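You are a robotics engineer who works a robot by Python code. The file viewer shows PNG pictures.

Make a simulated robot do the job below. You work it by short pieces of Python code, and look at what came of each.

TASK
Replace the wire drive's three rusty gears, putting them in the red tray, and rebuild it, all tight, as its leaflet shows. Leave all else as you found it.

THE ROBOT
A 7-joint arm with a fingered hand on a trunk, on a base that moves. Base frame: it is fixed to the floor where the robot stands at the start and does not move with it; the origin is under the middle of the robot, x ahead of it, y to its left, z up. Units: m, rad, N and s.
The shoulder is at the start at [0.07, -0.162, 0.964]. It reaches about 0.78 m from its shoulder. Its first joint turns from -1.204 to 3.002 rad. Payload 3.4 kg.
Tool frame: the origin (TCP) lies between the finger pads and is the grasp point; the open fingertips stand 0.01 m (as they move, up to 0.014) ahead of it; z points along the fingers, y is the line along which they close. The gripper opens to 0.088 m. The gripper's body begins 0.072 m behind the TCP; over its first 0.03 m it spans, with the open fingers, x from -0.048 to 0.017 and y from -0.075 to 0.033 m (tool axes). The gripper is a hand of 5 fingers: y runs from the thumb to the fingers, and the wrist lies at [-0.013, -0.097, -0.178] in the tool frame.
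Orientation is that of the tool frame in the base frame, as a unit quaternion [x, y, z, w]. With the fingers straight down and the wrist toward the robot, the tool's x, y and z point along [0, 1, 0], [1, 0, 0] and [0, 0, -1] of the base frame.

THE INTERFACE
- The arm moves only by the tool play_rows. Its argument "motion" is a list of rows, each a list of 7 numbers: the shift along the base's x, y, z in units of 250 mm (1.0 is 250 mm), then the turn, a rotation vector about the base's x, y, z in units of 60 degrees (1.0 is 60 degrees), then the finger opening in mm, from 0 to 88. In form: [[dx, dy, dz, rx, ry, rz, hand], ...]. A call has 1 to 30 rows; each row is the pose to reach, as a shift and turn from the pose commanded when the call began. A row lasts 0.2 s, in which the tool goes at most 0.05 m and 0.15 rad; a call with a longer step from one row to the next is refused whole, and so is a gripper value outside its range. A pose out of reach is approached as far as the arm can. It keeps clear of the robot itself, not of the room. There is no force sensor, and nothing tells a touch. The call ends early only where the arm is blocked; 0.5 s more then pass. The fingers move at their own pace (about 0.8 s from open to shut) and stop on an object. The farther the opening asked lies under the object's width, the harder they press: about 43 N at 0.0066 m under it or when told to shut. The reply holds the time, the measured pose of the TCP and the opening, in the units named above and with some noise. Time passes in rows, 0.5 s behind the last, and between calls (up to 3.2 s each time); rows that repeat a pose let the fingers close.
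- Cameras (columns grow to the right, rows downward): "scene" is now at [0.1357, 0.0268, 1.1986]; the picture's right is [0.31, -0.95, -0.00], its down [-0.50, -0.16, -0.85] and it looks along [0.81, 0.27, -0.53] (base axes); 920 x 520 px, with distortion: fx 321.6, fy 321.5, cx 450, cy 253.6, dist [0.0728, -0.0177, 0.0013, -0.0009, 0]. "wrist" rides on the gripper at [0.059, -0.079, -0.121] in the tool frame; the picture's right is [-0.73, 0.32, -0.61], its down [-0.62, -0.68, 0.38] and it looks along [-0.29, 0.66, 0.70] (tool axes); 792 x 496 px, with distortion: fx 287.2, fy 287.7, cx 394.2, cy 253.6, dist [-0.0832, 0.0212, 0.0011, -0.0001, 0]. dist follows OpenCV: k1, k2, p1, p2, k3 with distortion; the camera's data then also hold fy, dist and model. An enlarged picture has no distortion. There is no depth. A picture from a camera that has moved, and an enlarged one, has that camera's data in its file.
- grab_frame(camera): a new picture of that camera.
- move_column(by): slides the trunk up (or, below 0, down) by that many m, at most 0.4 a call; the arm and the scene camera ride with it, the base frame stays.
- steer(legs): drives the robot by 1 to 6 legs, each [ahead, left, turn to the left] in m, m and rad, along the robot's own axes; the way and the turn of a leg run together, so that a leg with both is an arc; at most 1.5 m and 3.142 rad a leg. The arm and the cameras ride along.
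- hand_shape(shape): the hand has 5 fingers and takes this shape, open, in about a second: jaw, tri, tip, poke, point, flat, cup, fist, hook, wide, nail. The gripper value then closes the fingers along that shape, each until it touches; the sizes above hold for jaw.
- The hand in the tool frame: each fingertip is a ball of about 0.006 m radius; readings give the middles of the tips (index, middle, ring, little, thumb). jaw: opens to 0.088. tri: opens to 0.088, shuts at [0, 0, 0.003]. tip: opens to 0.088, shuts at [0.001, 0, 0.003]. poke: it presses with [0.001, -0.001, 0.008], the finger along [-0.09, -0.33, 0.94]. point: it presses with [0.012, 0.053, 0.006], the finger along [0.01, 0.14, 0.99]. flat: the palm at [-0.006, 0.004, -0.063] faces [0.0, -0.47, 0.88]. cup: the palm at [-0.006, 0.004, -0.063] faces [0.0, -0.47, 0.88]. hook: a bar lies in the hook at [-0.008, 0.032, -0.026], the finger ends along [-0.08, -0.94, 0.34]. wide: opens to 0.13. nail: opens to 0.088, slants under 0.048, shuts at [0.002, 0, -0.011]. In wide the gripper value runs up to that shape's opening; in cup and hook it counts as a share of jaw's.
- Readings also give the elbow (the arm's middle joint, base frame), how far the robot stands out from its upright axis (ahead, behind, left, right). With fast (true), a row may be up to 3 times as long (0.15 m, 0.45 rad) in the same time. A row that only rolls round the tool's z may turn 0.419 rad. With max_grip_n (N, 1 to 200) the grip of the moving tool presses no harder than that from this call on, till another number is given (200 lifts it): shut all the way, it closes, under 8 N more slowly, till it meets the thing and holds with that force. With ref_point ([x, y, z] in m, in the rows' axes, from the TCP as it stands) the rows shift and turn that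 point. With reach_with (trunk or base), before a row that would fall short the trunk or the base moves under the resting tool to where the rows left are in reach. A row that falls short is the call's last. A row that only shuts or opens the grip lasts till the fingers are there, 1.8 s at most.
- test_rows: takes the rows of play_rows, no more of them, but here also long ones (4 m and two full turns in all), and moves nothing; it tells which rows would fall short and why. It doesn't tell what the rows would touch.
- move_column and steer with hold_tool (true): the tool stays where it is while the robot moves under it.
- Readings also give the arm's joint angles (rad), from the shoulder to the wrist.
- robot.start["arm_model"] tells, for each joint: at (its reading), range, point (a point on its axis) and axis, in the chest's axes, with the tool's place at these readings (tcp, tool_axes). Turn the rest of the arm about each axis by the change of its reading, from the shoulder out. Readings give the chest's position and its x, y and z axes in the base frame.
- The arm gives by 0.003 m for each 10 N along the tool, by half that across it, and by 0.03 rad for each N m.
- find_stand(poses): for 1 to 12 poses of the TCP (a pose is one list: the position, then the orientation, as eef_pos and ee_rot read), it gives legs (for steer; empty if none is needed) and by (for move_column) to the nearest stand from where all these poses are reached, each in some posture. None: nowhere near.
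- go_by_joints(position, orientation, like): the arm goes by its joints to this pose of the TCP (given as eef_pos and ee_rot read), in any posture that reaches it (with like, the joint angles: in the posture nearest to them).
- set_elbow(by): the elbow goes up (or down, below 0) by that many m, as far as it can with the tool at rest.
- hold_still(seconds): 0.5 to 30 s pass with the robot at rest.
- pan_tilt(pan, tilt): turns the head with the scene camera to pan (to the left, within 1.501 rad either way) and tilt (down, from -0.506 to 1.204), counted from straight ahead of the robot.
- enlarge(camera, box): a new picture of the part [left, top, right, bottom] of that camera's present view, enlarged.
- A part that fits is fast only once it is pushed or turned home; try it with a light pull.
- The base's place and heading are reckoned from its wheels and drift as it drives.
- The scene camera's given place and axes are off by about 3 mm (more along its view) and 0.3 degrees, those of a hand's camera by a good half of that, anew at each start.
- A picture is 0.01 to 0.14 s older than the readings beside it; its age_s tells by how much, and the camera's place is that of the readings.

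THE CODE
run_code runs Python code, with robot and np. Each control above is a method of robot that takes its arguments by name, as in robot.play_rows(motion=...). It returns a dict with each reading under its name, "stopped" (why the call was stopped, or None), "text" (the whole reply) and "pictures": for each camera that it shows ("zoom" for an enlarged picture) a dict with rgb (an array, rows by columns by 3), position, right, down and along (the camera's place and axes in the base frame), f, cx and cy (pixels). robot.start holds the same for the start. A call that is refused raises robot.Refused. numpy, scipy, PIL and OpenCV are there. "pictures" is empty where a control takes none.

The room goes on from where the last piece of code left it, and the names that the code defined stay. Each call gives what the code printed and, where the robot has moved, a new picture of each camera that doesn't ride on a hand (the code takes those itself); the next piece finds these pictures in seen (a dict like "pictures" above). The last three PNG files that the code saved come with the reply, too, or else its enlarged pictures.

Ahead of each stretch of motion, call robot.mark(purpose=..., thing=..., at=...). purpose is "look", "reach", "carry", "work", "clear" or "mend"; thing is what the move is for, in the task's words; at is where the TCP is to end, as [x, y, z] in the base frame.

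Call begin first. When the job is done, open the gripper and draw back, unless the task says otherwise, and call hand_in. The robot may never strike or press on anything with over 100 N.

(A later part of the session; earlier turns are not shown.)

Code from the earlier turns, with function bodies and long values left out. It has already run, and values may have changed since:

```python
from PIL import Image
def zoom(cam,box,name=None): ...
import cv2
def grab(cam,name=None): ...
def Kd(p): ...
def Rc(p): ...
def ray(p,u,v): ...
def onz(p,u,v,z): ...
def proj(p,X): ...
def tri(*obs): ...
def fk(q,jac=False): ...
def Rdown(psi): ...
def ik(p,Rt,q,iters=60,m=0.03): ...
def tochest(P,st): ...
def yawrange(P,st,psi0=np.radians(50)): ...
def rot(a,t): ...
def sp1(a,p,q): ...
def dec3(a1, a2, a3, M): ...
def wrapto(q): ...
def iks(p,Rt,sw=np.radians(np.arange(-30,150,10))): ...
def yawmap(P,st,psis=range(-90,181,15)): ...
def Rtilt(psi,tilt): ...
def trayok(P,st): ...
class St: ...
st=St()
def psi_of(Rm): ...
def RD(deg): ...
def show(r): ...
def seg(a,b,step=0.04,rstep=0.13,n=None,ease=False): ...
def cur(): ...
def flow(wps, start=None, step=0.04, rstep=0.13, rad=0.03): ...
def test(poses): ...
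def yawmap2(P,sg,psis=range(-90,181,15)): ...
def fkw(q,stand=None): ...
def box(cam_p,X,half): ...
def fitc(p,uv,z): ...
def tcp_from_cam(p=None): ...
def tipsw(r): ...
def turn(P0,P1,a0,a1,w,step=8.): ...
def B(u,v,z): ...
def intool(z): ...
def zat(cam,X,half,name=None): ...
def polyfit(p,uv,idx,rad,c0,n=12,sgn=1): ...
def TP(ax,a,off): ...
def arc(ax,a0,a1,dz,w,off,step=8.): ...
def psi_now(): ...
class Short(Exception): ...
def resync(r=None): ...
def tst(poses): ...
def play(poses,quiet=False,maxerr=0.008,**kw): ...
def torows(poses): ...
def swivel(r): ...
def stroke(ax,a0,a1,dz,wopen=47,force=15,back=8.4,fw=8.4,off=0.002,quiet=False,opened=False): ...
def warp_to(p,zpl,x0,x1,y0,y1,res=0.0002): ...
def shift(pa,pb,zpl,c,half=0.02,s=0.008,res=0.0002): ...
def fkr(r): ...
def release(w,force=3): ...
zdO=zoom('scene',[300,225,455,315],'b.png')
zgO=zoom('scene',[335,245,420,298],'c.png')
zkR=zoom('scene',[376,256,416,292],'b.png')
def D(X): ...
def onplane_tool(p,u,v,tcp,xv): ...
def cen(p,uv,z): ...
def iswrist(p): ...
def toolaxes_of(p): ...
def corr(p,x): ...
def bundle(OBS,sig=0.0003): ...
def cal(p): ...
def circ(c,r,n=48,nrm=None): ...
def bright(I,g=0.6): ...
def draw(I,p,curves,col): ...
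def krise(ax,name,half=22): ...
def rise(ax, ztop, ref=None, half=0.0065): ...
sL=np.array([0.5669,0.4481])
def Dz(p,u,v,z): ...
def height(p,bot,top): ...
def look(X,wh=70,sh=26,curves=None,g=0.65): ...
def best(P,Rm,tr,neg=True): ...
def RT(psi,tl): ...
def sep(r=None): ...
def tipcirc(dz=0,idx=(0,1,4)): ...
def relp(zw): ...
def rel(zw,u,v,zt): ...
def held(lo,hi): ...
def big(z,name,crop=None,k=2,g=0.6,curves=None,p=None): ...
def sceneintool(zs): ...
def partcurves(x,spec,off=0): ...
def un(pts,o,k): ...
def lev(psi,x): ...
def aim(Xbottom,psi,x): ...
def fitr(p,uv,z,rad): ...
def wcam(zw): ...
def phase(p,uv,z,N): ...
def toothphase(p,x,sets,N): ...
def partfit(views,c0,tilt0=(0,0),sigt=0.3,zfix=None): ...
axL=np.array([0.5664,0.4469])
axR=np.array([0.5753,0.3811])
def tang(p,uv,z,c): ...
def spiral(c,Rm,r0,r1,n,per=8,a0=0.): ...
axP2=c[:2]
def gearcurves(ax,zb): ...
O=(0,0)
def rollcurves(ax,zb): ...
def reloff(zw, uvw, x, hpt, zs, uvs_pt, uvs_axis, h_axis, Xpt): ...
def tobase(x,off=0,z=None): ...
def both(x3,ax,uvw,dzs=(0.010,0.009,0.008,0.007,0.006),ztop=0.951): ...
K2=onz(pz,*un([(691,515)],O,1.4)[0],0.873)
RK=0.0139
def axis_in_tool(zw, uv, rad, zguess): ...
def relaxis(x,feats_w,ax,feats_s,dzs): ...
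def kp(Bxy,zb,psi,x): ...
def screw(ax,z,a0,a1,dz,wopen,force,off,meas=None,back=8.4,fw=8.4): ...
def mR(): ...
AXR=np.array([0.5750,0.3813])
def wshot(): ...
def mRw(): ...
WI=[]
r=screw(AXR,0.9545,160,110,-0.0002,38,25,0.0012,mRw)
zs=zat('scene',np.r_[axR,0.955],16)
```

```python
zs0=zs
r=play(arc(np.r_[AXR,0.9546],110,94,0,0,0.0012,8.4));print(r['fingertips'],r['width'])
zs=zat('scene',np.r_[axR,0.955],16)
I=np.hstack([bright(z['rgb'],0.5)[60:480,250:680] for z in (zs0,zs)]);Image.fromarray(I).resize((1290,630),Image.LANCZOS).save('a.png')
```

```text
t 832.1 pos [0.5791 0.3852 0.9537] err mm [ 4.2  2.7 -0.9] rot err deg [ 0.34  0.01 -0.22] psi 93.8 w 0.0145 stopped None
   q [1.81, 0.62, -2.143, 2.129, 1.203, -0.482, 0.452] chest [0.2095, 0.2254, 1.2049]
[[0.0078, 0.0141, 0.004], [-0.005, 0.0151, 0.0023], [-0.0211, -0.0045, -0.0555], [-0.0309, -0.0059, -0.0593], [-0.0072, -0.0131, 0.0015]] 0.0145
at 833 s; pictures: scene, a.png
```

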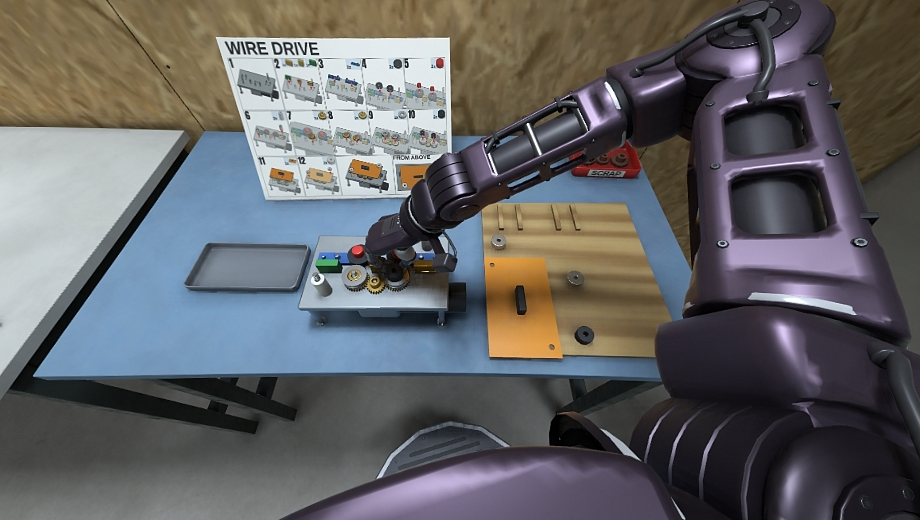

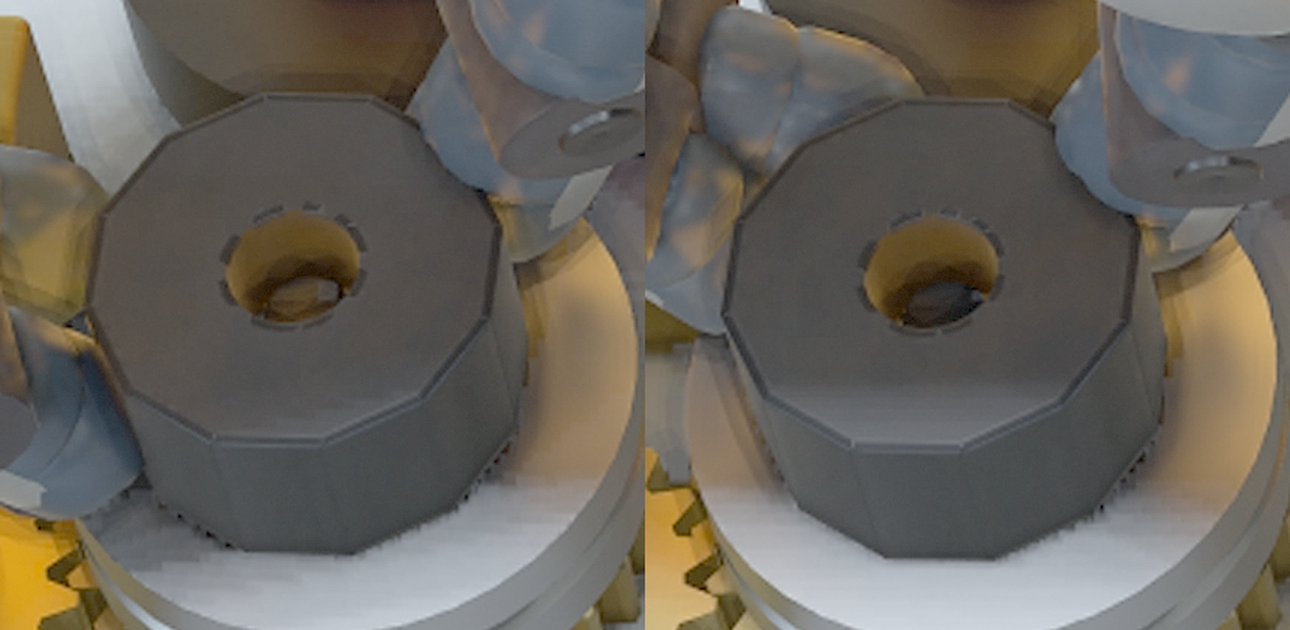

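```python
for k,v in list(globals().items()):
    if isinstance(v,dict) and 'rgb' in v:
        try:
            uv=proj(v,np.r_[axR,0.958]);H,W_=v['rgb'].shape[:2]
            dist=np.linalg.norm(np.array(v['position'])-np.r_[axR,0.958])
            if 0<uv[0]<W_ and 0<uv[1]<H: print(k,v['rgb'].shape,np.round(v['position'],3),'px/mm %.1f'%(v['f']/dist/1000),np.round(uv),v.get('time',''))
        except Exception as e: print(k,'err',e)
import os;print([f for f in os.listdir('.') if f.endswith('png')])
```

```text
S0 (520, 920, 3) [0.136 0.027 1.199] px/mm 0.5 [338. 212.] 
zs (518, 920, 3) [0.327 0.254 1.404] px/mm 9.9 [450. 245.] 
zw (498, 792, 3) [0.483 0.363 1.083] px/mm 8.1 [411. 238.] 
zd (518, 920, 3) [0.136 0.027 1.199] px/mm 2.2 [484. 176.] 
S1 (520, 920, 3) [0.322 0.253 1.413] px/mm 0.6 [396. 272.] 
W1 (496, 792, 3) [0.462 0.426 1.431] px/mm 0.6 [261. 373.] 
zd1 (518, 920, 3) [0.322 0.253 1.413] px/mm 2.8 [527. 249.] 
zw1 (498, 792, 3) [0.462 0.426 1.431] px/mm 1.5 [444. 299.] 
p (518, 920, 3) [0.322 0.253 1.428] px/mm 5.8 [446. 211.] 
W2 (496, 792, 3) [0.562 0.393 1.207] px/mm 1.2 [192. 397.] 
zs_ (518, 920, 3) [0.322 0.254 1.279] px/mm 7.0 [775. 135.] 
zd2 (518, 920, 3) [0.322 0.254 1.412] px/mm 2.8 [528. 248.] 
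zb (498, 792, 3) [0.626 0.298 1.079] px/mm 6.4 [409. 240.] 
zd3 (518, 920, 3) [0.323 0.251 1.411] px/mm 2.8 [521. 246.] 
Sn (520, 920, 3) [0.323 0.251 1.411] px/mm 0.6 [394. 271.] 
zdC (518, 920, 3) [0.322 0.251 1.408] px/mm 2.8 [521. 241.] 
zc (498, 792, 3) [0.509 0.463 1.129] px/mm 3.8 [409. 433.] 
zcG (498, 792, 3) [0.51  0.466 1.103] px/mm 2.4 [402. 366.] 
WcG (496, 792, 3) [0.51  0.466 1.103] px/mm 1.6 [387. 390.] 
zcU (498, 792, 3) [0.509 0.464 1.127] px/mm 2.2 [368. 370.] 
zdO (518, 920, 3) [0.322 0.252 1.404] px/mm 3.5 [551. 254.] 
zgO (518, 920, 3) [0.322 0.252 1.404] px/mm 5.9 [620. 235.] 
zkR (518, 920, 3) [0.322 0.252 1.404] px/mm 8.7 [435. 188.] 
zpn (518, 920, 3) [0.322 0.252 1.404] px/mm 9.8 [751.  28.] 
SO (520, 920, 3) [0.322 0.252 1.404] px/mm 0.6 [394. 269.] 
ref (496, 792, 3) [0.562 0.393 1.207] px/mm 1.2 [192. 397.] 
zaR (518, 920, 3) [0.322 0.251 1.412] px/mm 8.6 [441. 221.] 
zO2 (518, 920, 3) [0.322 0.251 1.427] px/mm 4.7 [564. 286.] 
zr1 (498, 792, 3) [0.51  0.306 1.085] px/mm 5.3 [422. 232.] 
zr1s (518, 920, 3) [0.322 0.253 1.428] px/mm 4.2 [458. 265.] 
zRg (498, 792, 3) [0.513 0.306 1.063] px/mm 6.9 [468. 211.] 
zRu (498, 792, 3) [0.512 0.307 1.089] px/mm 6.0 [358. 256.] 
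zRus (518, 920, 3) [0.323 0.253 1.428] px/mm 5.8 [465. 292.] 
zO3 (518, 920, 3) [0.322 0.251 1.427] px/mm 5.1 [596. 266.] 
zLus (518, 920, 3) [0.322 0.254 1.424] px/mm 5.9 [859. 297.] 
zO4 (518, 920, 3) [0.321 0.252 1.424] px/mm 6.1 [624. 207.] 
zO5 (518, 920, 3) [0.322 0.253 1.281] px/mm 6.5 [658. 136.] 
zGg (498, 792, 3) [0.514 0.304 1.063] px/mm 6.9 [475. 212.] 
zGu (498, 792, 3) [0.514 0.304 1.076] px/mm 6.4 [414. 238.] 
zGus (518, 920, 3) [0.322 0.253 1.281] px/mm 6.1 [451. 243.] 
zGus2 (518, 920, 3) [0.322 0.254 1.278] px/mm 4.9 [810. 313.] 
zPg (498, 792, 3) [0.511 0.329 1.064] px/mm 7.4 [451. 480.] 
zPu (498, 792, 3) [0.513 0.328 1.096] px/mm 5.7 [352. 469.] 
zPus (518, 920, 3) [0.322 0.253 1.278] px/mm 4.9 [644. 242.] 
zE (518, 920, 3) [0.323 0.252 1.278] px/mm 3.9 [555. 252.] 
zSh (518, 920, 3) [0.322 0.253 1.278] px/mm 7.5 [723. 171.] 
zP (518, 920, 3) [0.322 0.251 1.283] px/mm 6.4 [643. 101.] 
zR (518, 920, 3) [0.322 0.251 1.283] px/mm 12.0 [420. 122.] 
pc (518, 920, 3) [0.319 0.252 1.276] px/mm 7.2 [491. 128.] 
z2 (518, 920, 3) [0.322 0.253 1.279] px/mm 12.1 [546.  29.] 
pwc (498, 792, 3) [0.536 0.288 1.071] px/mm 10.3 [525. 315.] 
zD (518, 920, 3) [0.322 0.254 1.416] px/mm 4.8 [605. 162.] 
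pW (496, 792, 3) [0.478 0.367 1.077] px/mm 1.9 [387. 308.] 
zD0 (518, 920, 3) [0.323 0.252 1.41 ] px/mm 2.6 [236. 238.] 
zs0 (518, 920, 3) [0.325 0.254 1.404] px/mm 9.8 [454. 242.] 
['a.png', 'c.png', 'b.png']
at 833 s; pictures: none, as the robot has not moved
```

```python
def topview(p,c,half=0.017,n=420,g=0.45):
    a=np.linspace(half,-half,n);X,Y=np.meshgrid(a,a,indexing='ij');P=np.c_[c[0]+X.ravel(),c[1]+Y.ravel(),np.full(n*n,c[2])]
    uv=proj(cal(p),P).astype(np.float32).reshape(n,n,2)
    return cv2.remap(bright(p['rgb'],g),uv[...,0],uv[...,1],cv2.INTER_CUBIC)
cR=np.r_[axR,0.958];cL=np.r_[axL,0.958]
I=np.vstack([np.hstack([topview(zkR,cR),topview(zgO,cR),topview(zs,cR)]),np.hstack([topview(zkR,cL),topview(zgO,cL),topview(zdO,cL)])])
Image.fromarray(I).save('a.png')
```

```text
at 833 s; pictures: a.png
```

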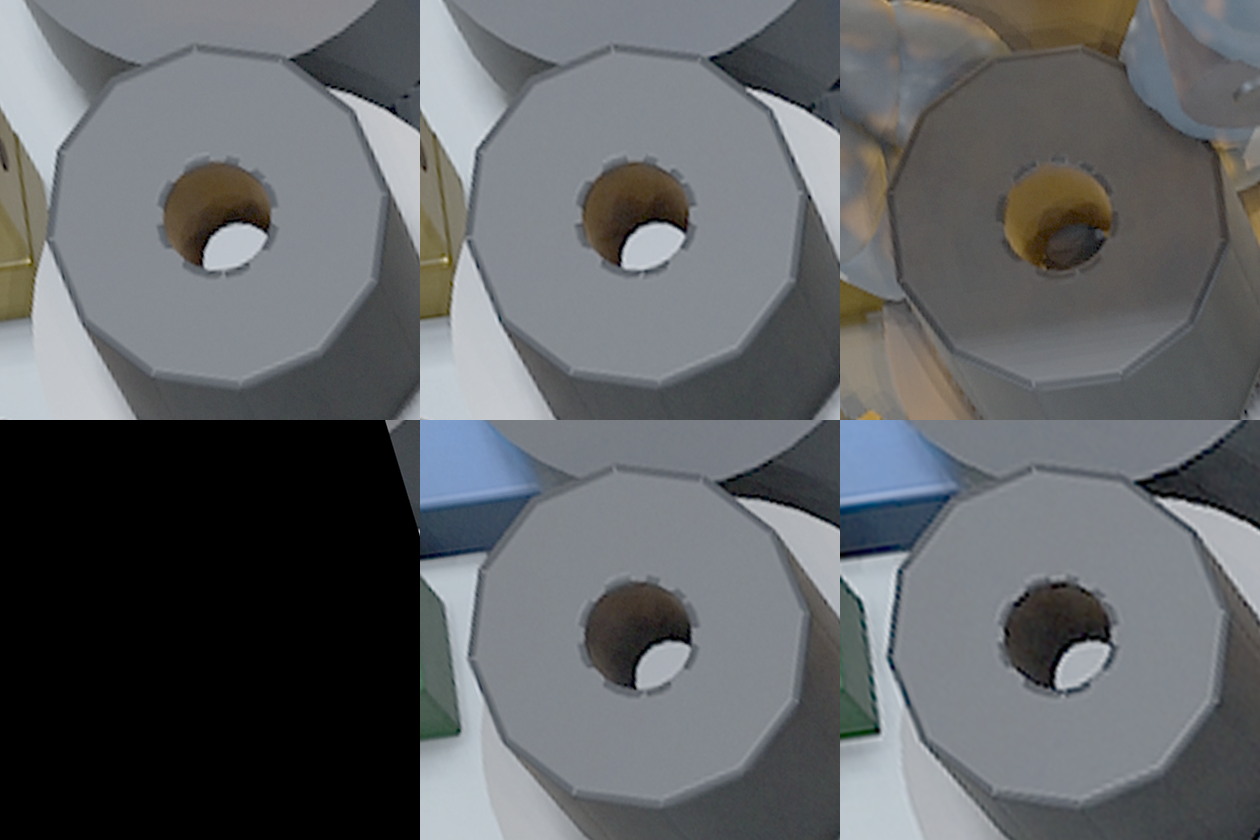

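```python
zs0=zs
r=screw(AXR,0.9540,128,98,0,38,43,0.0012,None,fw=6);show(r);print(r['fingertips'])
zs=zat('scene',np.r_[axR,0.955],16)
Image.fromarray(np.hstack([topview(zkR,cR),topview(zs0,cR),topview(zs,cR)])).save('a.png')
big(zs,'b.png',k=1.4,g=0.5)
```

```text
t 838.6 err [ 1.  -0.4  0.7] [-0.2  1.   0.8] span 29.7 27.7 psi 98.3 swivel 115 chest 1.2006 meas None
t 838.6 pos [0.5746 0.3835 0.9548] err mm [-0.2  1.   0.8] rot err deg [-0.13  0.22  0.26] psi 98.3 w 0.0109 stopped None
   q [1.829, 0.607, -2.152, 2.105, 1.372, -0.459, 0.253] chest [0.2047, 0.223, 1.2006]
[[0.0091, 0.0116, 0.0028], [-0.007, 0.0126, 0.0032], [-0.0209, -0.004, -0.0556], [-0.0308, -0.0044, -0.059], [-0.0065, -0.0156, 0.0008]]
at 839 s; pictures: scene, a.png, b.png
```

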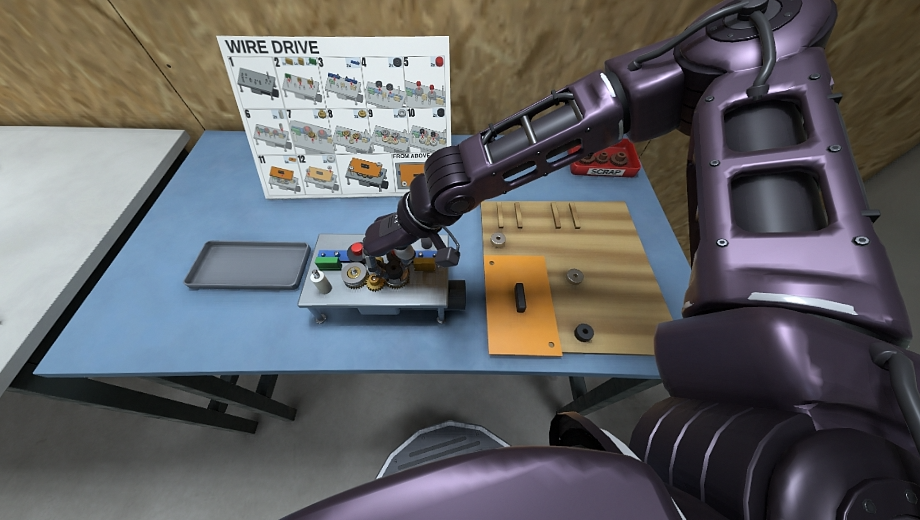

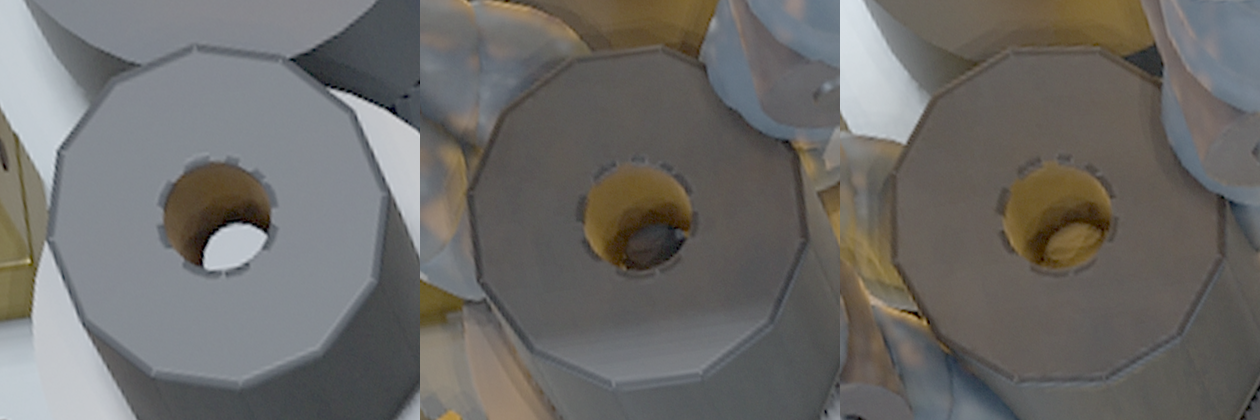

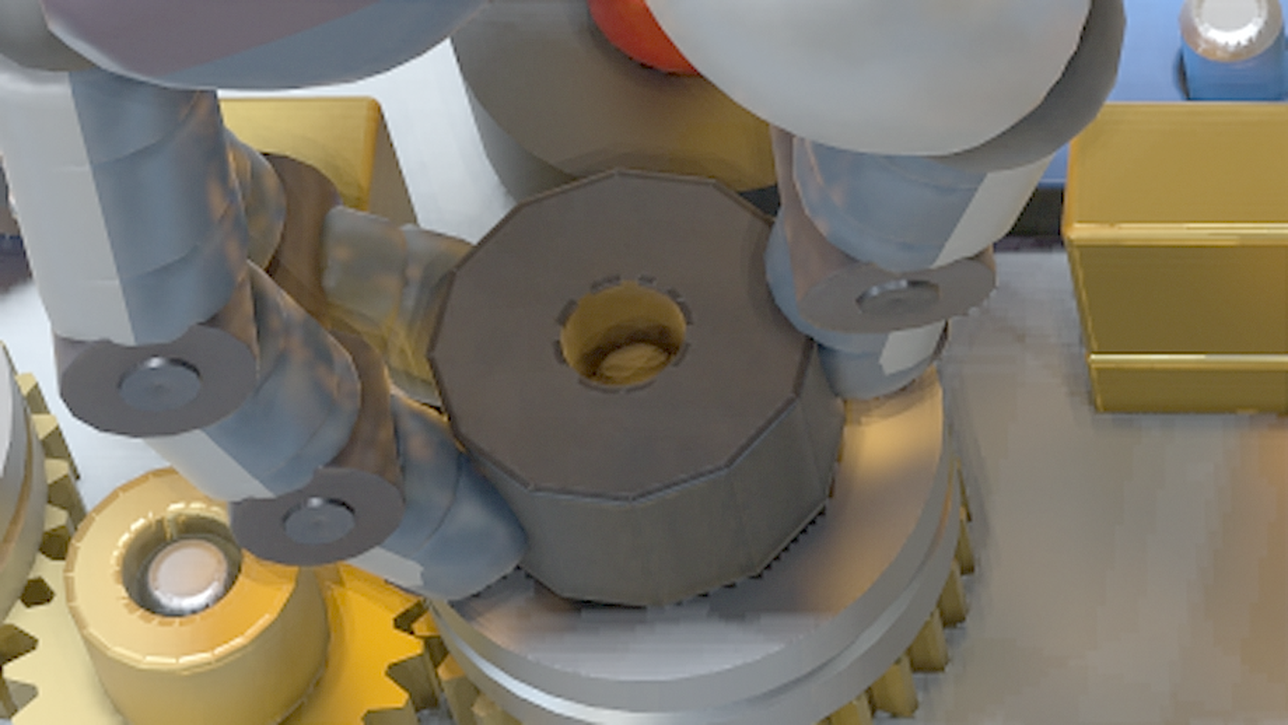

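```python
zs1=zs
r=play(arc(np.r_[AXR,0.9540],98,88,0,0,0.0012,5));print(r['fingertips'])
zs2=zat('scene',np.r_[axR,0.955],16)
robot.mark(purpose='clear',thing='right knob',at=[0.575,0.382,0.99])
r=play([(st.P,st.R,38)],quiet=True)
zs3=zat('scene',np.r_[axR,0.955],16)
Image.fromarray(np.vstack([np.hstack([topview(zkR,cR),topview(zs1,cR)]),np.hstack([topview(zs2,cR),topview(zs3,cR)])])).resize((1100,1100),Image.LANCZOS).save('a.png')
```

```text
t 839.5 pos [0.5744 0.3838 0.9547] err mm [-0.6  1.3  0.7] rot err deg [0.12 0.46 0.28] psi 88.3 w 0.0127 stopped None
   q [1.765, 0.639, -2.073, 2.169, 1.087, -0.586, 0.635] chest [0.2066, 0.2233, 1.2011]
[[0.0077, 0.0109, 0.0021], [-0.007, 0.0126, 0.0032], [-0.0209, -0.004, -0.0556], [-0.0308, -0.0044, -0.059], [-0.0079, -0.0167, 0.0014]]
at 841 s; pictures: scene, a.png
```

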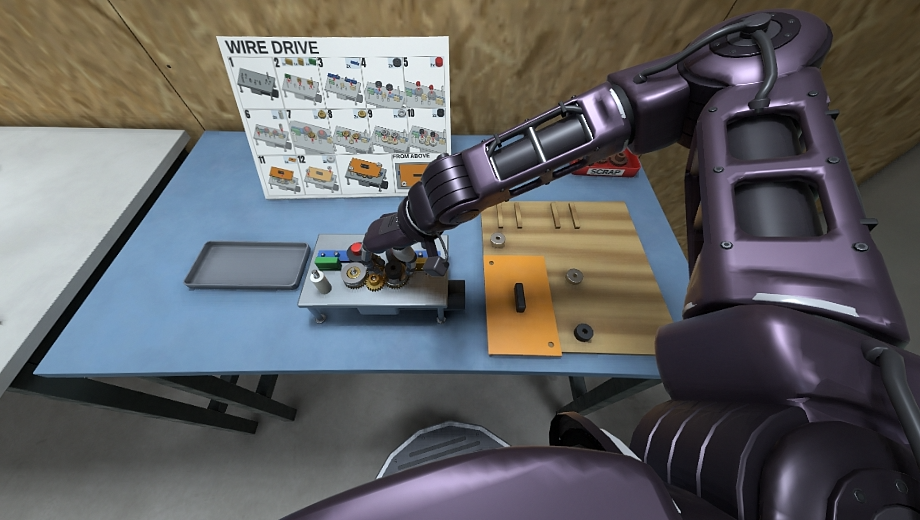

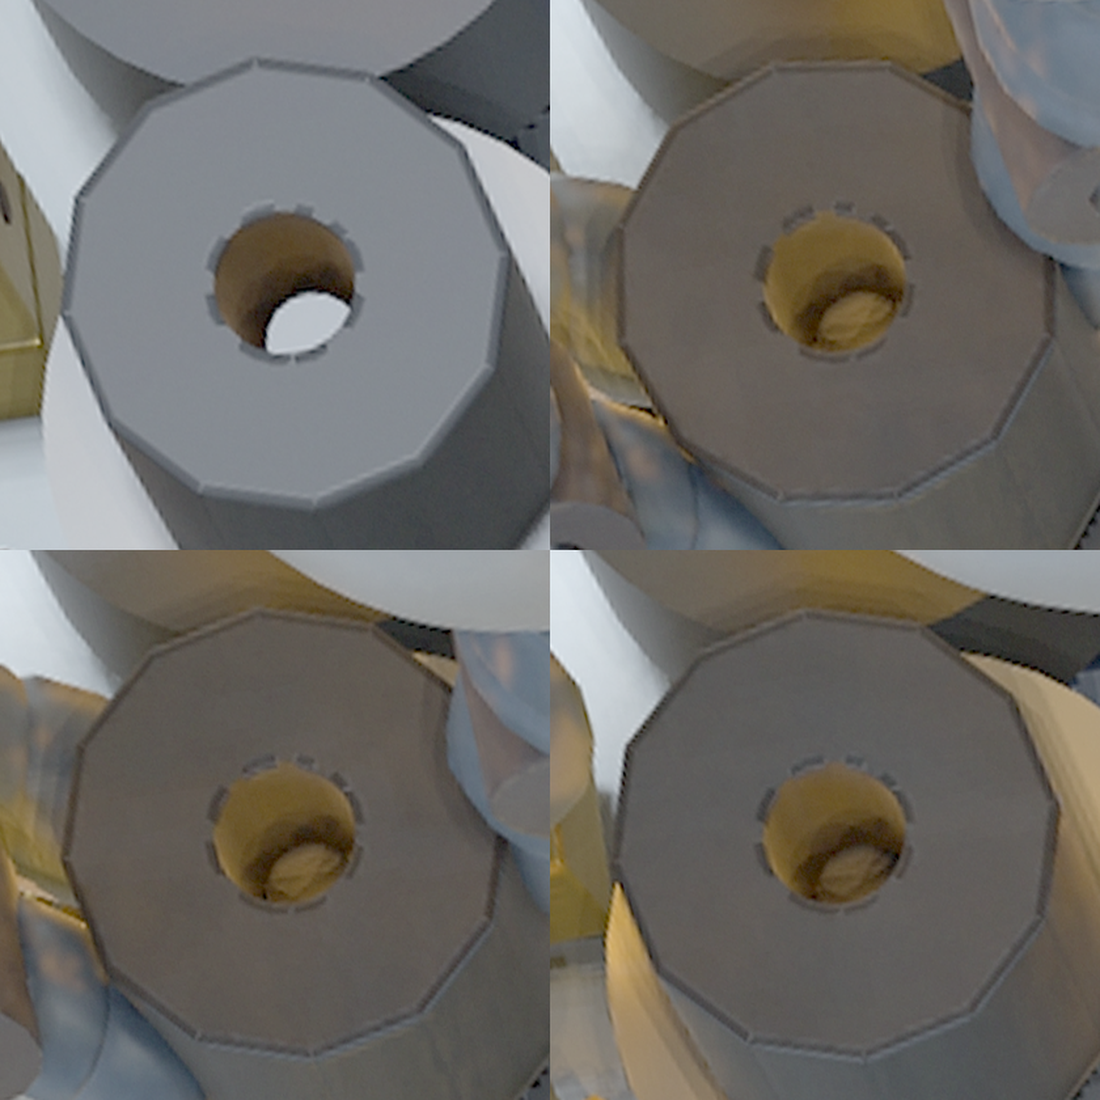

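```python
Pk=np.r_[K2[:2]+[0.0003,0.0008],0.8695]
robot.mark(purpose='reach',thing='knob of the left feed roller',at=list(Pk))
ps=flow([(np.r_[st.P[:2],1.012],RD(88),38),(np.array([0.562,0.22,0.99]),RD(89),40),(Pk+[0,0,0.065],RD(90),40),(Pk+[0,0,0.022],RD(90),40)],step=0.04,rad=0.03)
r=play(ps)
zw=zat('wrist',Pk+[0,0,0],70)
Pt,Rt=tcp_from_cam();zt=Pt[2]-0.873
big(zw,'a.png',k=1.4,g=0.5,curves=[circ([0,-0.0012,zt],0.0139),circ([0,-0.0012,zt],0.0042)],p=relp(zw))
zD=zat('scene',np.r_[axP2,0.935],32);big(zD,'b.png',k=1.4,g=0.7,curves=[circ(np.r_[axL,0.951],0.003),circ(np.r_[axR,0.958],0.0042)],p=cal(zD))
print(Pt,st.last['fingertips'])
```

```text
t 844.6 pos [0.5502 0.0593 0.8907] err mm [ 1.5  2.4 -0.8] rot err deg [-0.11  0.   -0.23] psi 89.8 w 0.039 stopped None
   q [1.707, 1.861, -2.239, 2.255, 1.765, -0.756, -1.028] chest [0.2057, 0.2214, 1.2029]
[0.5505 0.0604 0.8918] [[0.0074, 0.0256, 0.0028], [-0.0082, 0.0258, 0.0037], [-0.0208, -0.006, -0.0474], [-0.0317, -0.0071, -0.0518], [0.0002, -0.0263, 0.0039]]
at 845 s; pictures: scene, a.png, b.png
```

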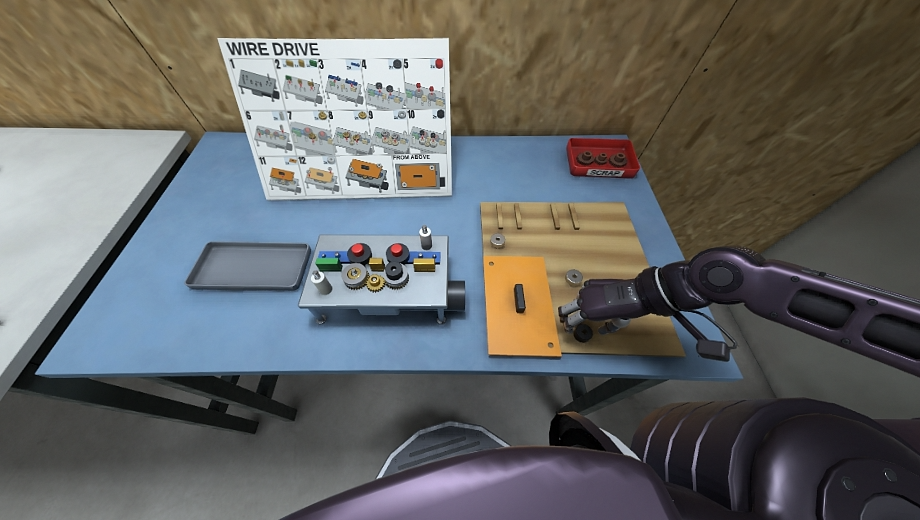

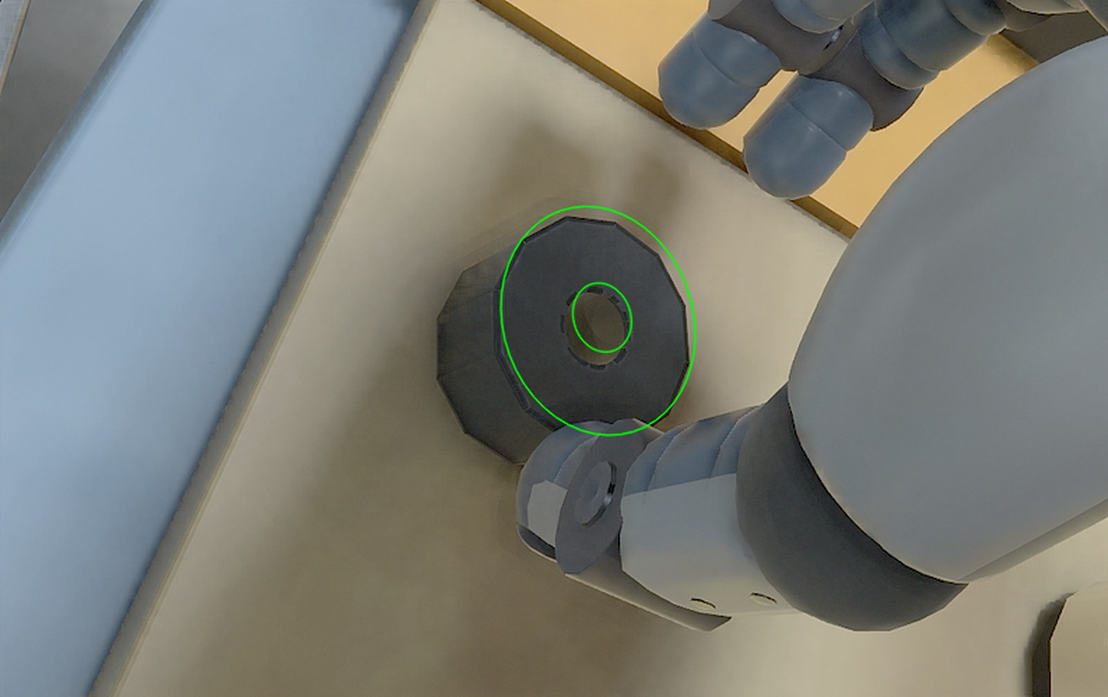

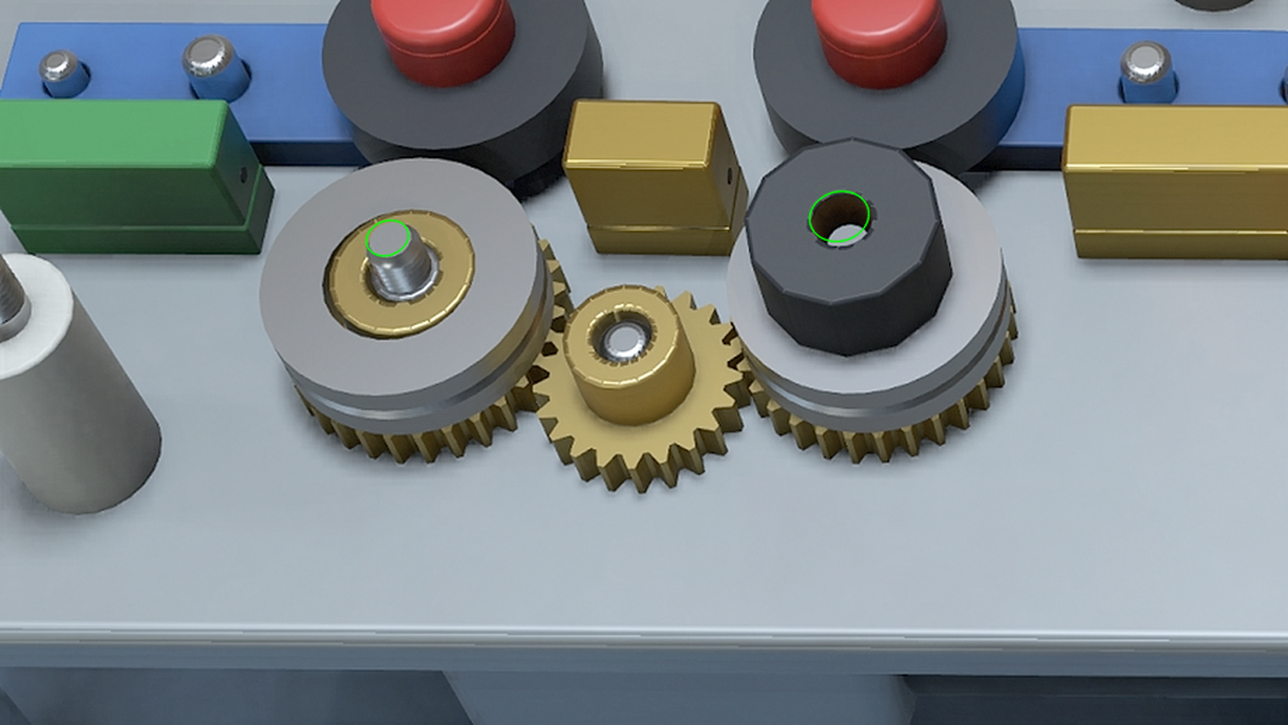

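```python
pw=relp(zw)
cor=un([(567,216),(616,223),(658,255),(685,305),(689,364),(668,414),(528,410),(499,352),(497,289),(523,238)],O,1.4)
for z_ in (zt-0.002,zt,zt+0.002): print(round(z_,4),np.round(fitc(pw,cor,z_)[0]*1e3,2))
c=fitc(pw,cor,zt)[0];d=Rt@np.r_[c[0],c[1]+0.0010,0];print(d*1e3)
X=fitc(pw,cor,zt)[2]-c[:2];ph=np.degrees(np.angle(np.exp(12j*np.arctan2(X[:,0],X[:,1])).mean()))/12;print('corner angle from tool y',ph)
Pg=np.r_[st.P[:2]+d[:2],0.8698]
r=play([(Pg+[0,0,0.010],RD(90),40),(Pg+[0,0,0.002],RD(90),40),(Pg,RD(90),40)])
zw=zat('wrist',Pg+[0,0,0],70)
Pt,Rt=tcp_from_cam();zt=Pt[2]-0.873
big(zw,'a.png',k=1.4,g=0.5,curves=[circ([0,-0.0012,zt],0.0139),circ([0,-0.0012,zt],0.0042)],p=relp(zw))
print(Pt,st.last['fingertips'])
```

```text
0.0168 [ 0.97 -3.9  13.72]
0.0188 [ 0.12 -2.78 13.92]
0.0208 [-0.73 -1.67 14.12]
[-0.1233 -1.7836 -0.0008]
corner angle from tool y -14.82871344276888
t 845.6 pos [0.5485 0.057  0.8683] err mm [-0.1  1.9 -1.5] rot err deg [-0.11  0.   -0.23] psi 89.8 w 0.039 stopped None
   q [1.573, 1.803, -2.222, 2.21, 1.803, -0.635, -1.103] chest [0.2047, 0.2217, 1.2034]
[0.5493 0.0566 0.8695] [[0.0074, 0.0256, 0.0028], [-0.0082, 0.0258, 0.0037], [-0.0208, -0.006, -0.0474], [-0.0317, -0.0071, -0.0518], [0.0002, -0.0263, 0.0039]]
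at 846 s; pictures: scene, a.png
```

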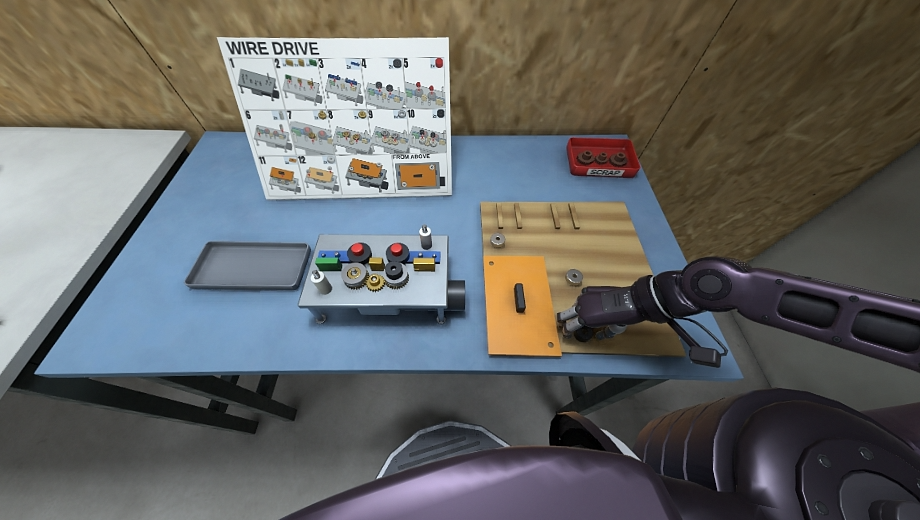

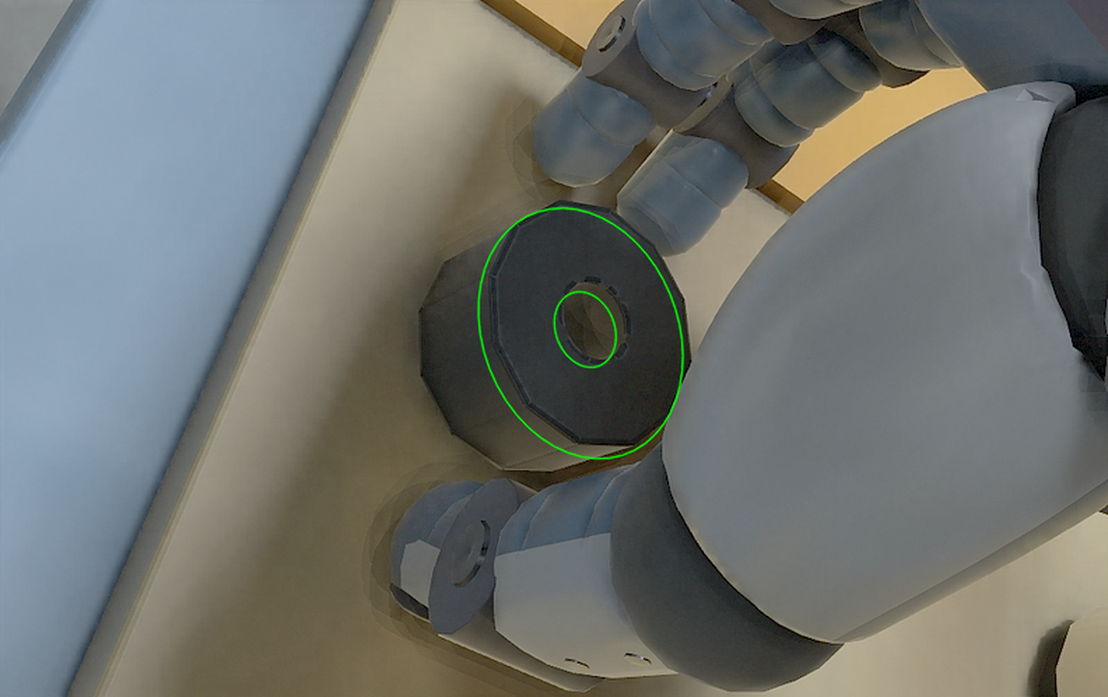

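```python
Pg=Pg+[0.0002,0.0005,0.0012]
r=play([(Pg,RD(90),40),(Pg,RD(90),0)],max_grip_n=12)
if held(25,40):
    robot.mark(purpose='carry',thing='knob onto the left stud',at=[axL[0],axL[1],0.96])
    Pab=TP(np.r_[axL,0.974],160,0.0008)+[-0.0005,0.0003,0]
    w0=(Pg+[0,0,0.012],RD(90),0)
    ps=seg(cur(),w0,n=2)
    ps+=flow([(Pg+[0,0.01,0.075],RD(98),0),(np.array([0.562,0.29,1.005]),RD(138),0),(Pab+[0,0,0.026],RD(160),0),(Pab+[0,0,0.003],RD(160),0)],start=w0,step=0.035,rad=0.04)+[(Pab,RD(160),0)]
    r=play(ps);held(25,36)
    zw=zat('wrist',np.r_[axL,0.963],55);big(zw,'a.png',k=1.6,g=0.45)
    zs=zat('scene',np.r_[axL,0.96],16);big(zs,'b.png',k=1.4,g=0.5)
    print(tcp_from_cam()[0],st.P,st.last['fingertips'],swivel(r))
```

```text
t 847.3 pos [0.5497 0.057  0.8711] err mm [0.9 1.4 0.1] rot err deg [-0.11  0.   -0.23] psi 89.8 w 0.0196 stopped None
   q [1.576, 1.805, -2.217, 2.211, 1.803, -0.642, -1.1] chest [0.2047, 0.2218, 1.2035]
span 33.1
t 851.9 pos [0.5649 0.4466 0.9751] err mm [-0.2 -0.9  1.1] rot err deg [-0.12 -0.23  0.05] psi 160.0 w 0.0196 stopped None
   q [1.552, 0.278, -1.717, 1.47, 2.201, -1.229, -1.361] chest [0.2051, 0.2252, 1.2038]
span 31.6
[0.5651 0.4474 0.9735] [0.5651 0.4475 0.974 ] [[0.0078, 0.0147, 0.0028], [-0.007, 0.0143, 0.0033], [-0.0217, -0.0035, -0.0553], [-0.0311, -0.0037, -0.0592], [-0.0003, -0.0171, 0.0021]] 96.2398230825153
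at 852 s; pictures: scene, a.png, b.png
```

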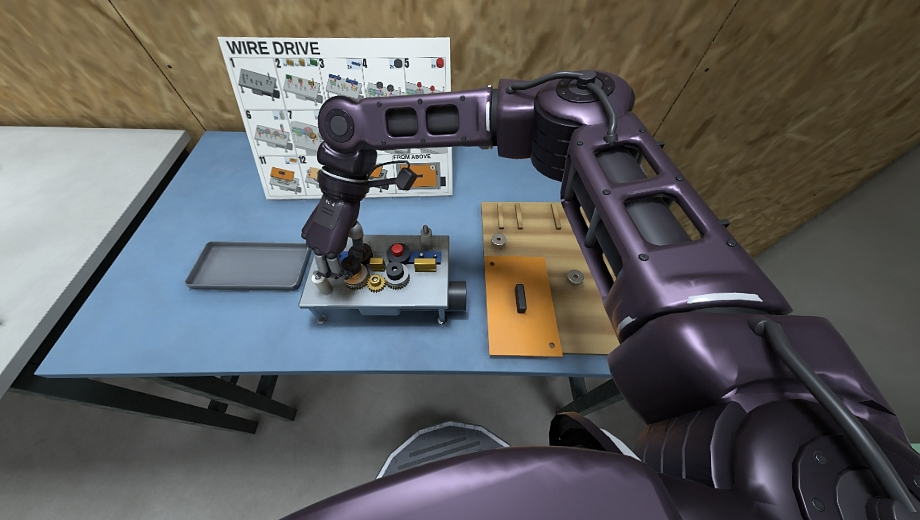

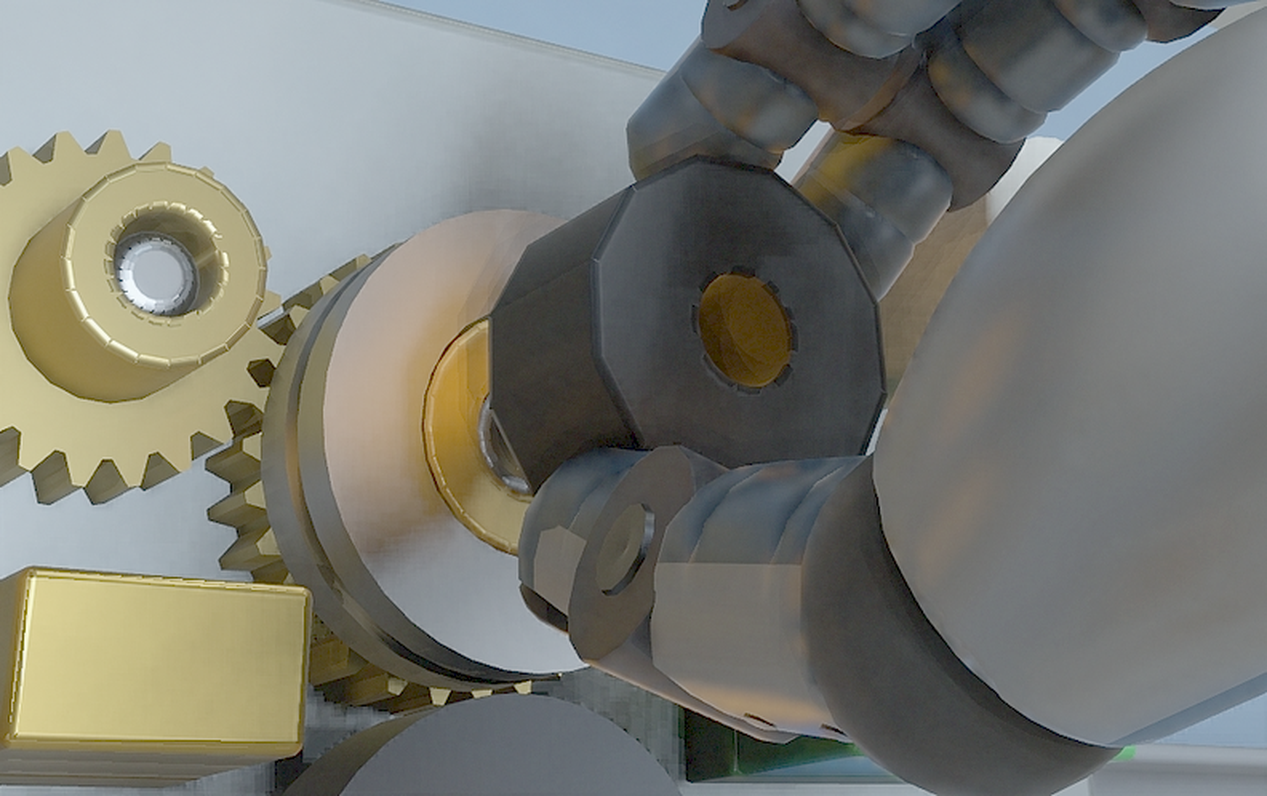

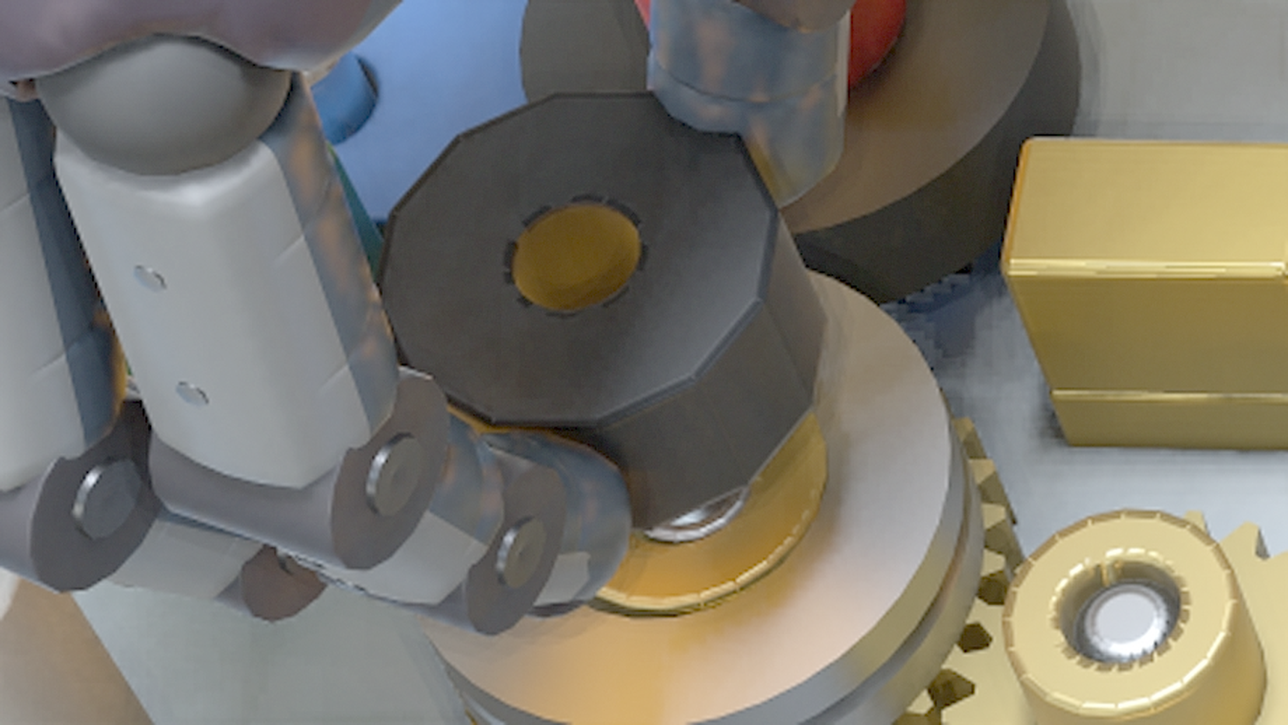

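```python
FW=[(RK,0.0157,un([(697,155),(772,170),(836,225),(877,303),(886,395),(592,260),(594,357),(631,185)],O,1.6)),
(RK,0.0003,un([(526,246),(489,314),(490,404)],O,1.6)),(0,0.016,un([(745,330)],O,1.6))]
FS=[(RK,0.0157,un([(559,93),(460,136),(392,214),(382,290),(492,424),(597,425),(695,380),(761,301),(779,209),(742,138)],O,1.4)),
(RK,0.0003,un([(826,320),(812,408),(748,487),(650,530)],O,1.4)),(0,0.016,un([(576,256)],O,1.4))]
pw=relp(zw);psn=sceneintool(zs)
x1=partfit([(pw,FW)],[0,0,0.014]);x2=partfit([(psn,FS)],[0,0,0.014]);x3=partfit([(pw,FW),(psn,FS)],[0,0,0.014])
fw=[(0.02,0.942,un([(324,420),(330,360),(355,295),(400,243),(470,212),(545,215),(332,495),(365,570),(415,628),(480,664),(545,674)],O,1.6)),
    (0.01035,0.9418,un([(424,420),(434,372),(480,322),(430,470),(460,522),(510,552)],O,1.6))]
fs=[(0.01035,0.9418,un([(827,470),(812,520),(770,568),(715,600),(655,612),(605,605)],O,1.4)),(0.02,0.942,un([(810,270),(880,310),(935,380),(951,460),(925,560),(860,645),(770,705),(520,700),(450,660)],O,1.4))]
relaxis(x3,fw,np.array(axL),fs[:1],[0.957,0.958,0.959,0.960,0.961])
relaxis(x3,fw,np.array(axL),fs[1:],[0.958,0.959])
```

```text
bottom mm [-0.5  0.3 14.4] tilt deg [-0.7 -0.9] offs [] scale 1.0 rms 0.59
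bottom mm [-0.8 -2.3 17.8] tilt deg [ 1.6 -1.3] offs [] scale 1.0 rms 1.13
bottom mm [-0.4 -0.3 13.9] tilt deg [ 0.8 -1.3] offs [ 0.8 -1.   2. ] scale 1.0 rms 1.23
up [-1.2 -1. ] scene ref err [-0.66 -0.1 ] scene z 0.9576
bottom z 0.957 wrist [[-0.77, -0.18], [-0.92, 0.28]] scene [0.85 0.08]
bottom z 0.958 wrist [[-0.44, -0.58], [-0.59, -0.2]] scene [ 0.3  -0.36]
bottom z 0.959 wrist [[-0.11, -0.98], [-0.26, -0.68]] scene [-0.26 -0.79]
bottom z 0.96 wrist [[0.23, -1.39], [0.08, -1.15]] scene [-0.81 -1.23]
bottom z 0.961 wrist [[0.56, -1.79], [0.41, -1.63]] scene [-1.36 -1.67]
up [-1.2 -1. ] scene ref err [-0.89  0.01] scene z 0.9576
bottom z 0.958 wrist [[-0.44, -0.58], [-0.59, -0.2]] scene [ 0.53 -0.46]
bottom z 0.959 wrist [[-0.11, -0.98], [-0.26, -0.68]] scene [-0.02 -0.9 ]
at 852 s; pictures: none, as the robot has not moved
```

```python
xK=x3.copy();xK[:3]=[-0.0004,0.0,0.0142];xK[3:5]=np.radians([0.3,-1.1])
Bc=st.P+st.R@xK[:3]+[0.0002,0.0006,0];print(Bc,axL)
r=play([kp(Bc,z_,160,xK) for z_ in (0.956,0.9525,0.950,0.9475,0.9455,0.9438)]);held(25,36)
IM=[]
def mL():
    h,s,I=rise(sL,0.958);IM.append(I);return round(float(h)*1e3,1),round(float(s))
h=mL();print(h)
if 2.6<h[0]<4.6:
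    robot.mark(purpose='work',thing='screw the left knob down',at=[axL[0],axL[1],0.956])
    n=14;AXL=np.array([0.5660,0.4472])
    r=play([kp(Bc[:2]+(AXL-Bc[:2])*t,0.9438-0.0006*t,160-115*t,xK) for t in np.arange(1,n+1)/n]);held(25,36)
    screw(AXL,0.9586,160,45,-0.0015,38,12,0.0008,mL)
    screw(AXL,0.9582,160,45,-0.0010,38,12,0.0008,mL)
Image.fromarray(np.hstack([I[100:420,300:620] for I in IM])).save('a.png')
```

```text
[0.5655 0.4484 0.9598] [0.5664 0.4469]
t 853.5 pos [0.5653 0.448  0.9604] err mm [-0.2 -0.3  2.4] rot err deg [ 0.03 -0.17  0.05] psi 160.0 w 0.019 stopped None
   q [1.518, 0.257, -1.721, 1.424, 2.194, -1.241, -1.384] chest [0.2059, 0.2233, 1.2029]
span 31.6
(3.2, 53)
t 856.8 pos [0.5659 0.4476 0.9594] err mm [0.  0.4 2. ] rot err deg [ 0.23  0.29 -0.18] psi 44.8 w 0.0177 stopped None
   q [1.674, 0.307, -1.943, 2.145, 0.771, -1.213, 1.707] chest [0.2059, 0.2236, 1.2072]
span 31.9
t 865.9 err [ 1.7 -0.4  1.3] [ 0.7 -1.4  1.5] span 30.8 30.8 psi 45.1 swivel 108 chest 1.2039 meas (2.8, 49)
t 875.0 err [1.6 0.4 2.8] [ 0.3 -0.4  2.7] span 32.8 31.6 psi 44.7 swivel 109 chest 1.2019 meas (2.4, 52)
at 875 s; pictures: scene, a.png
```

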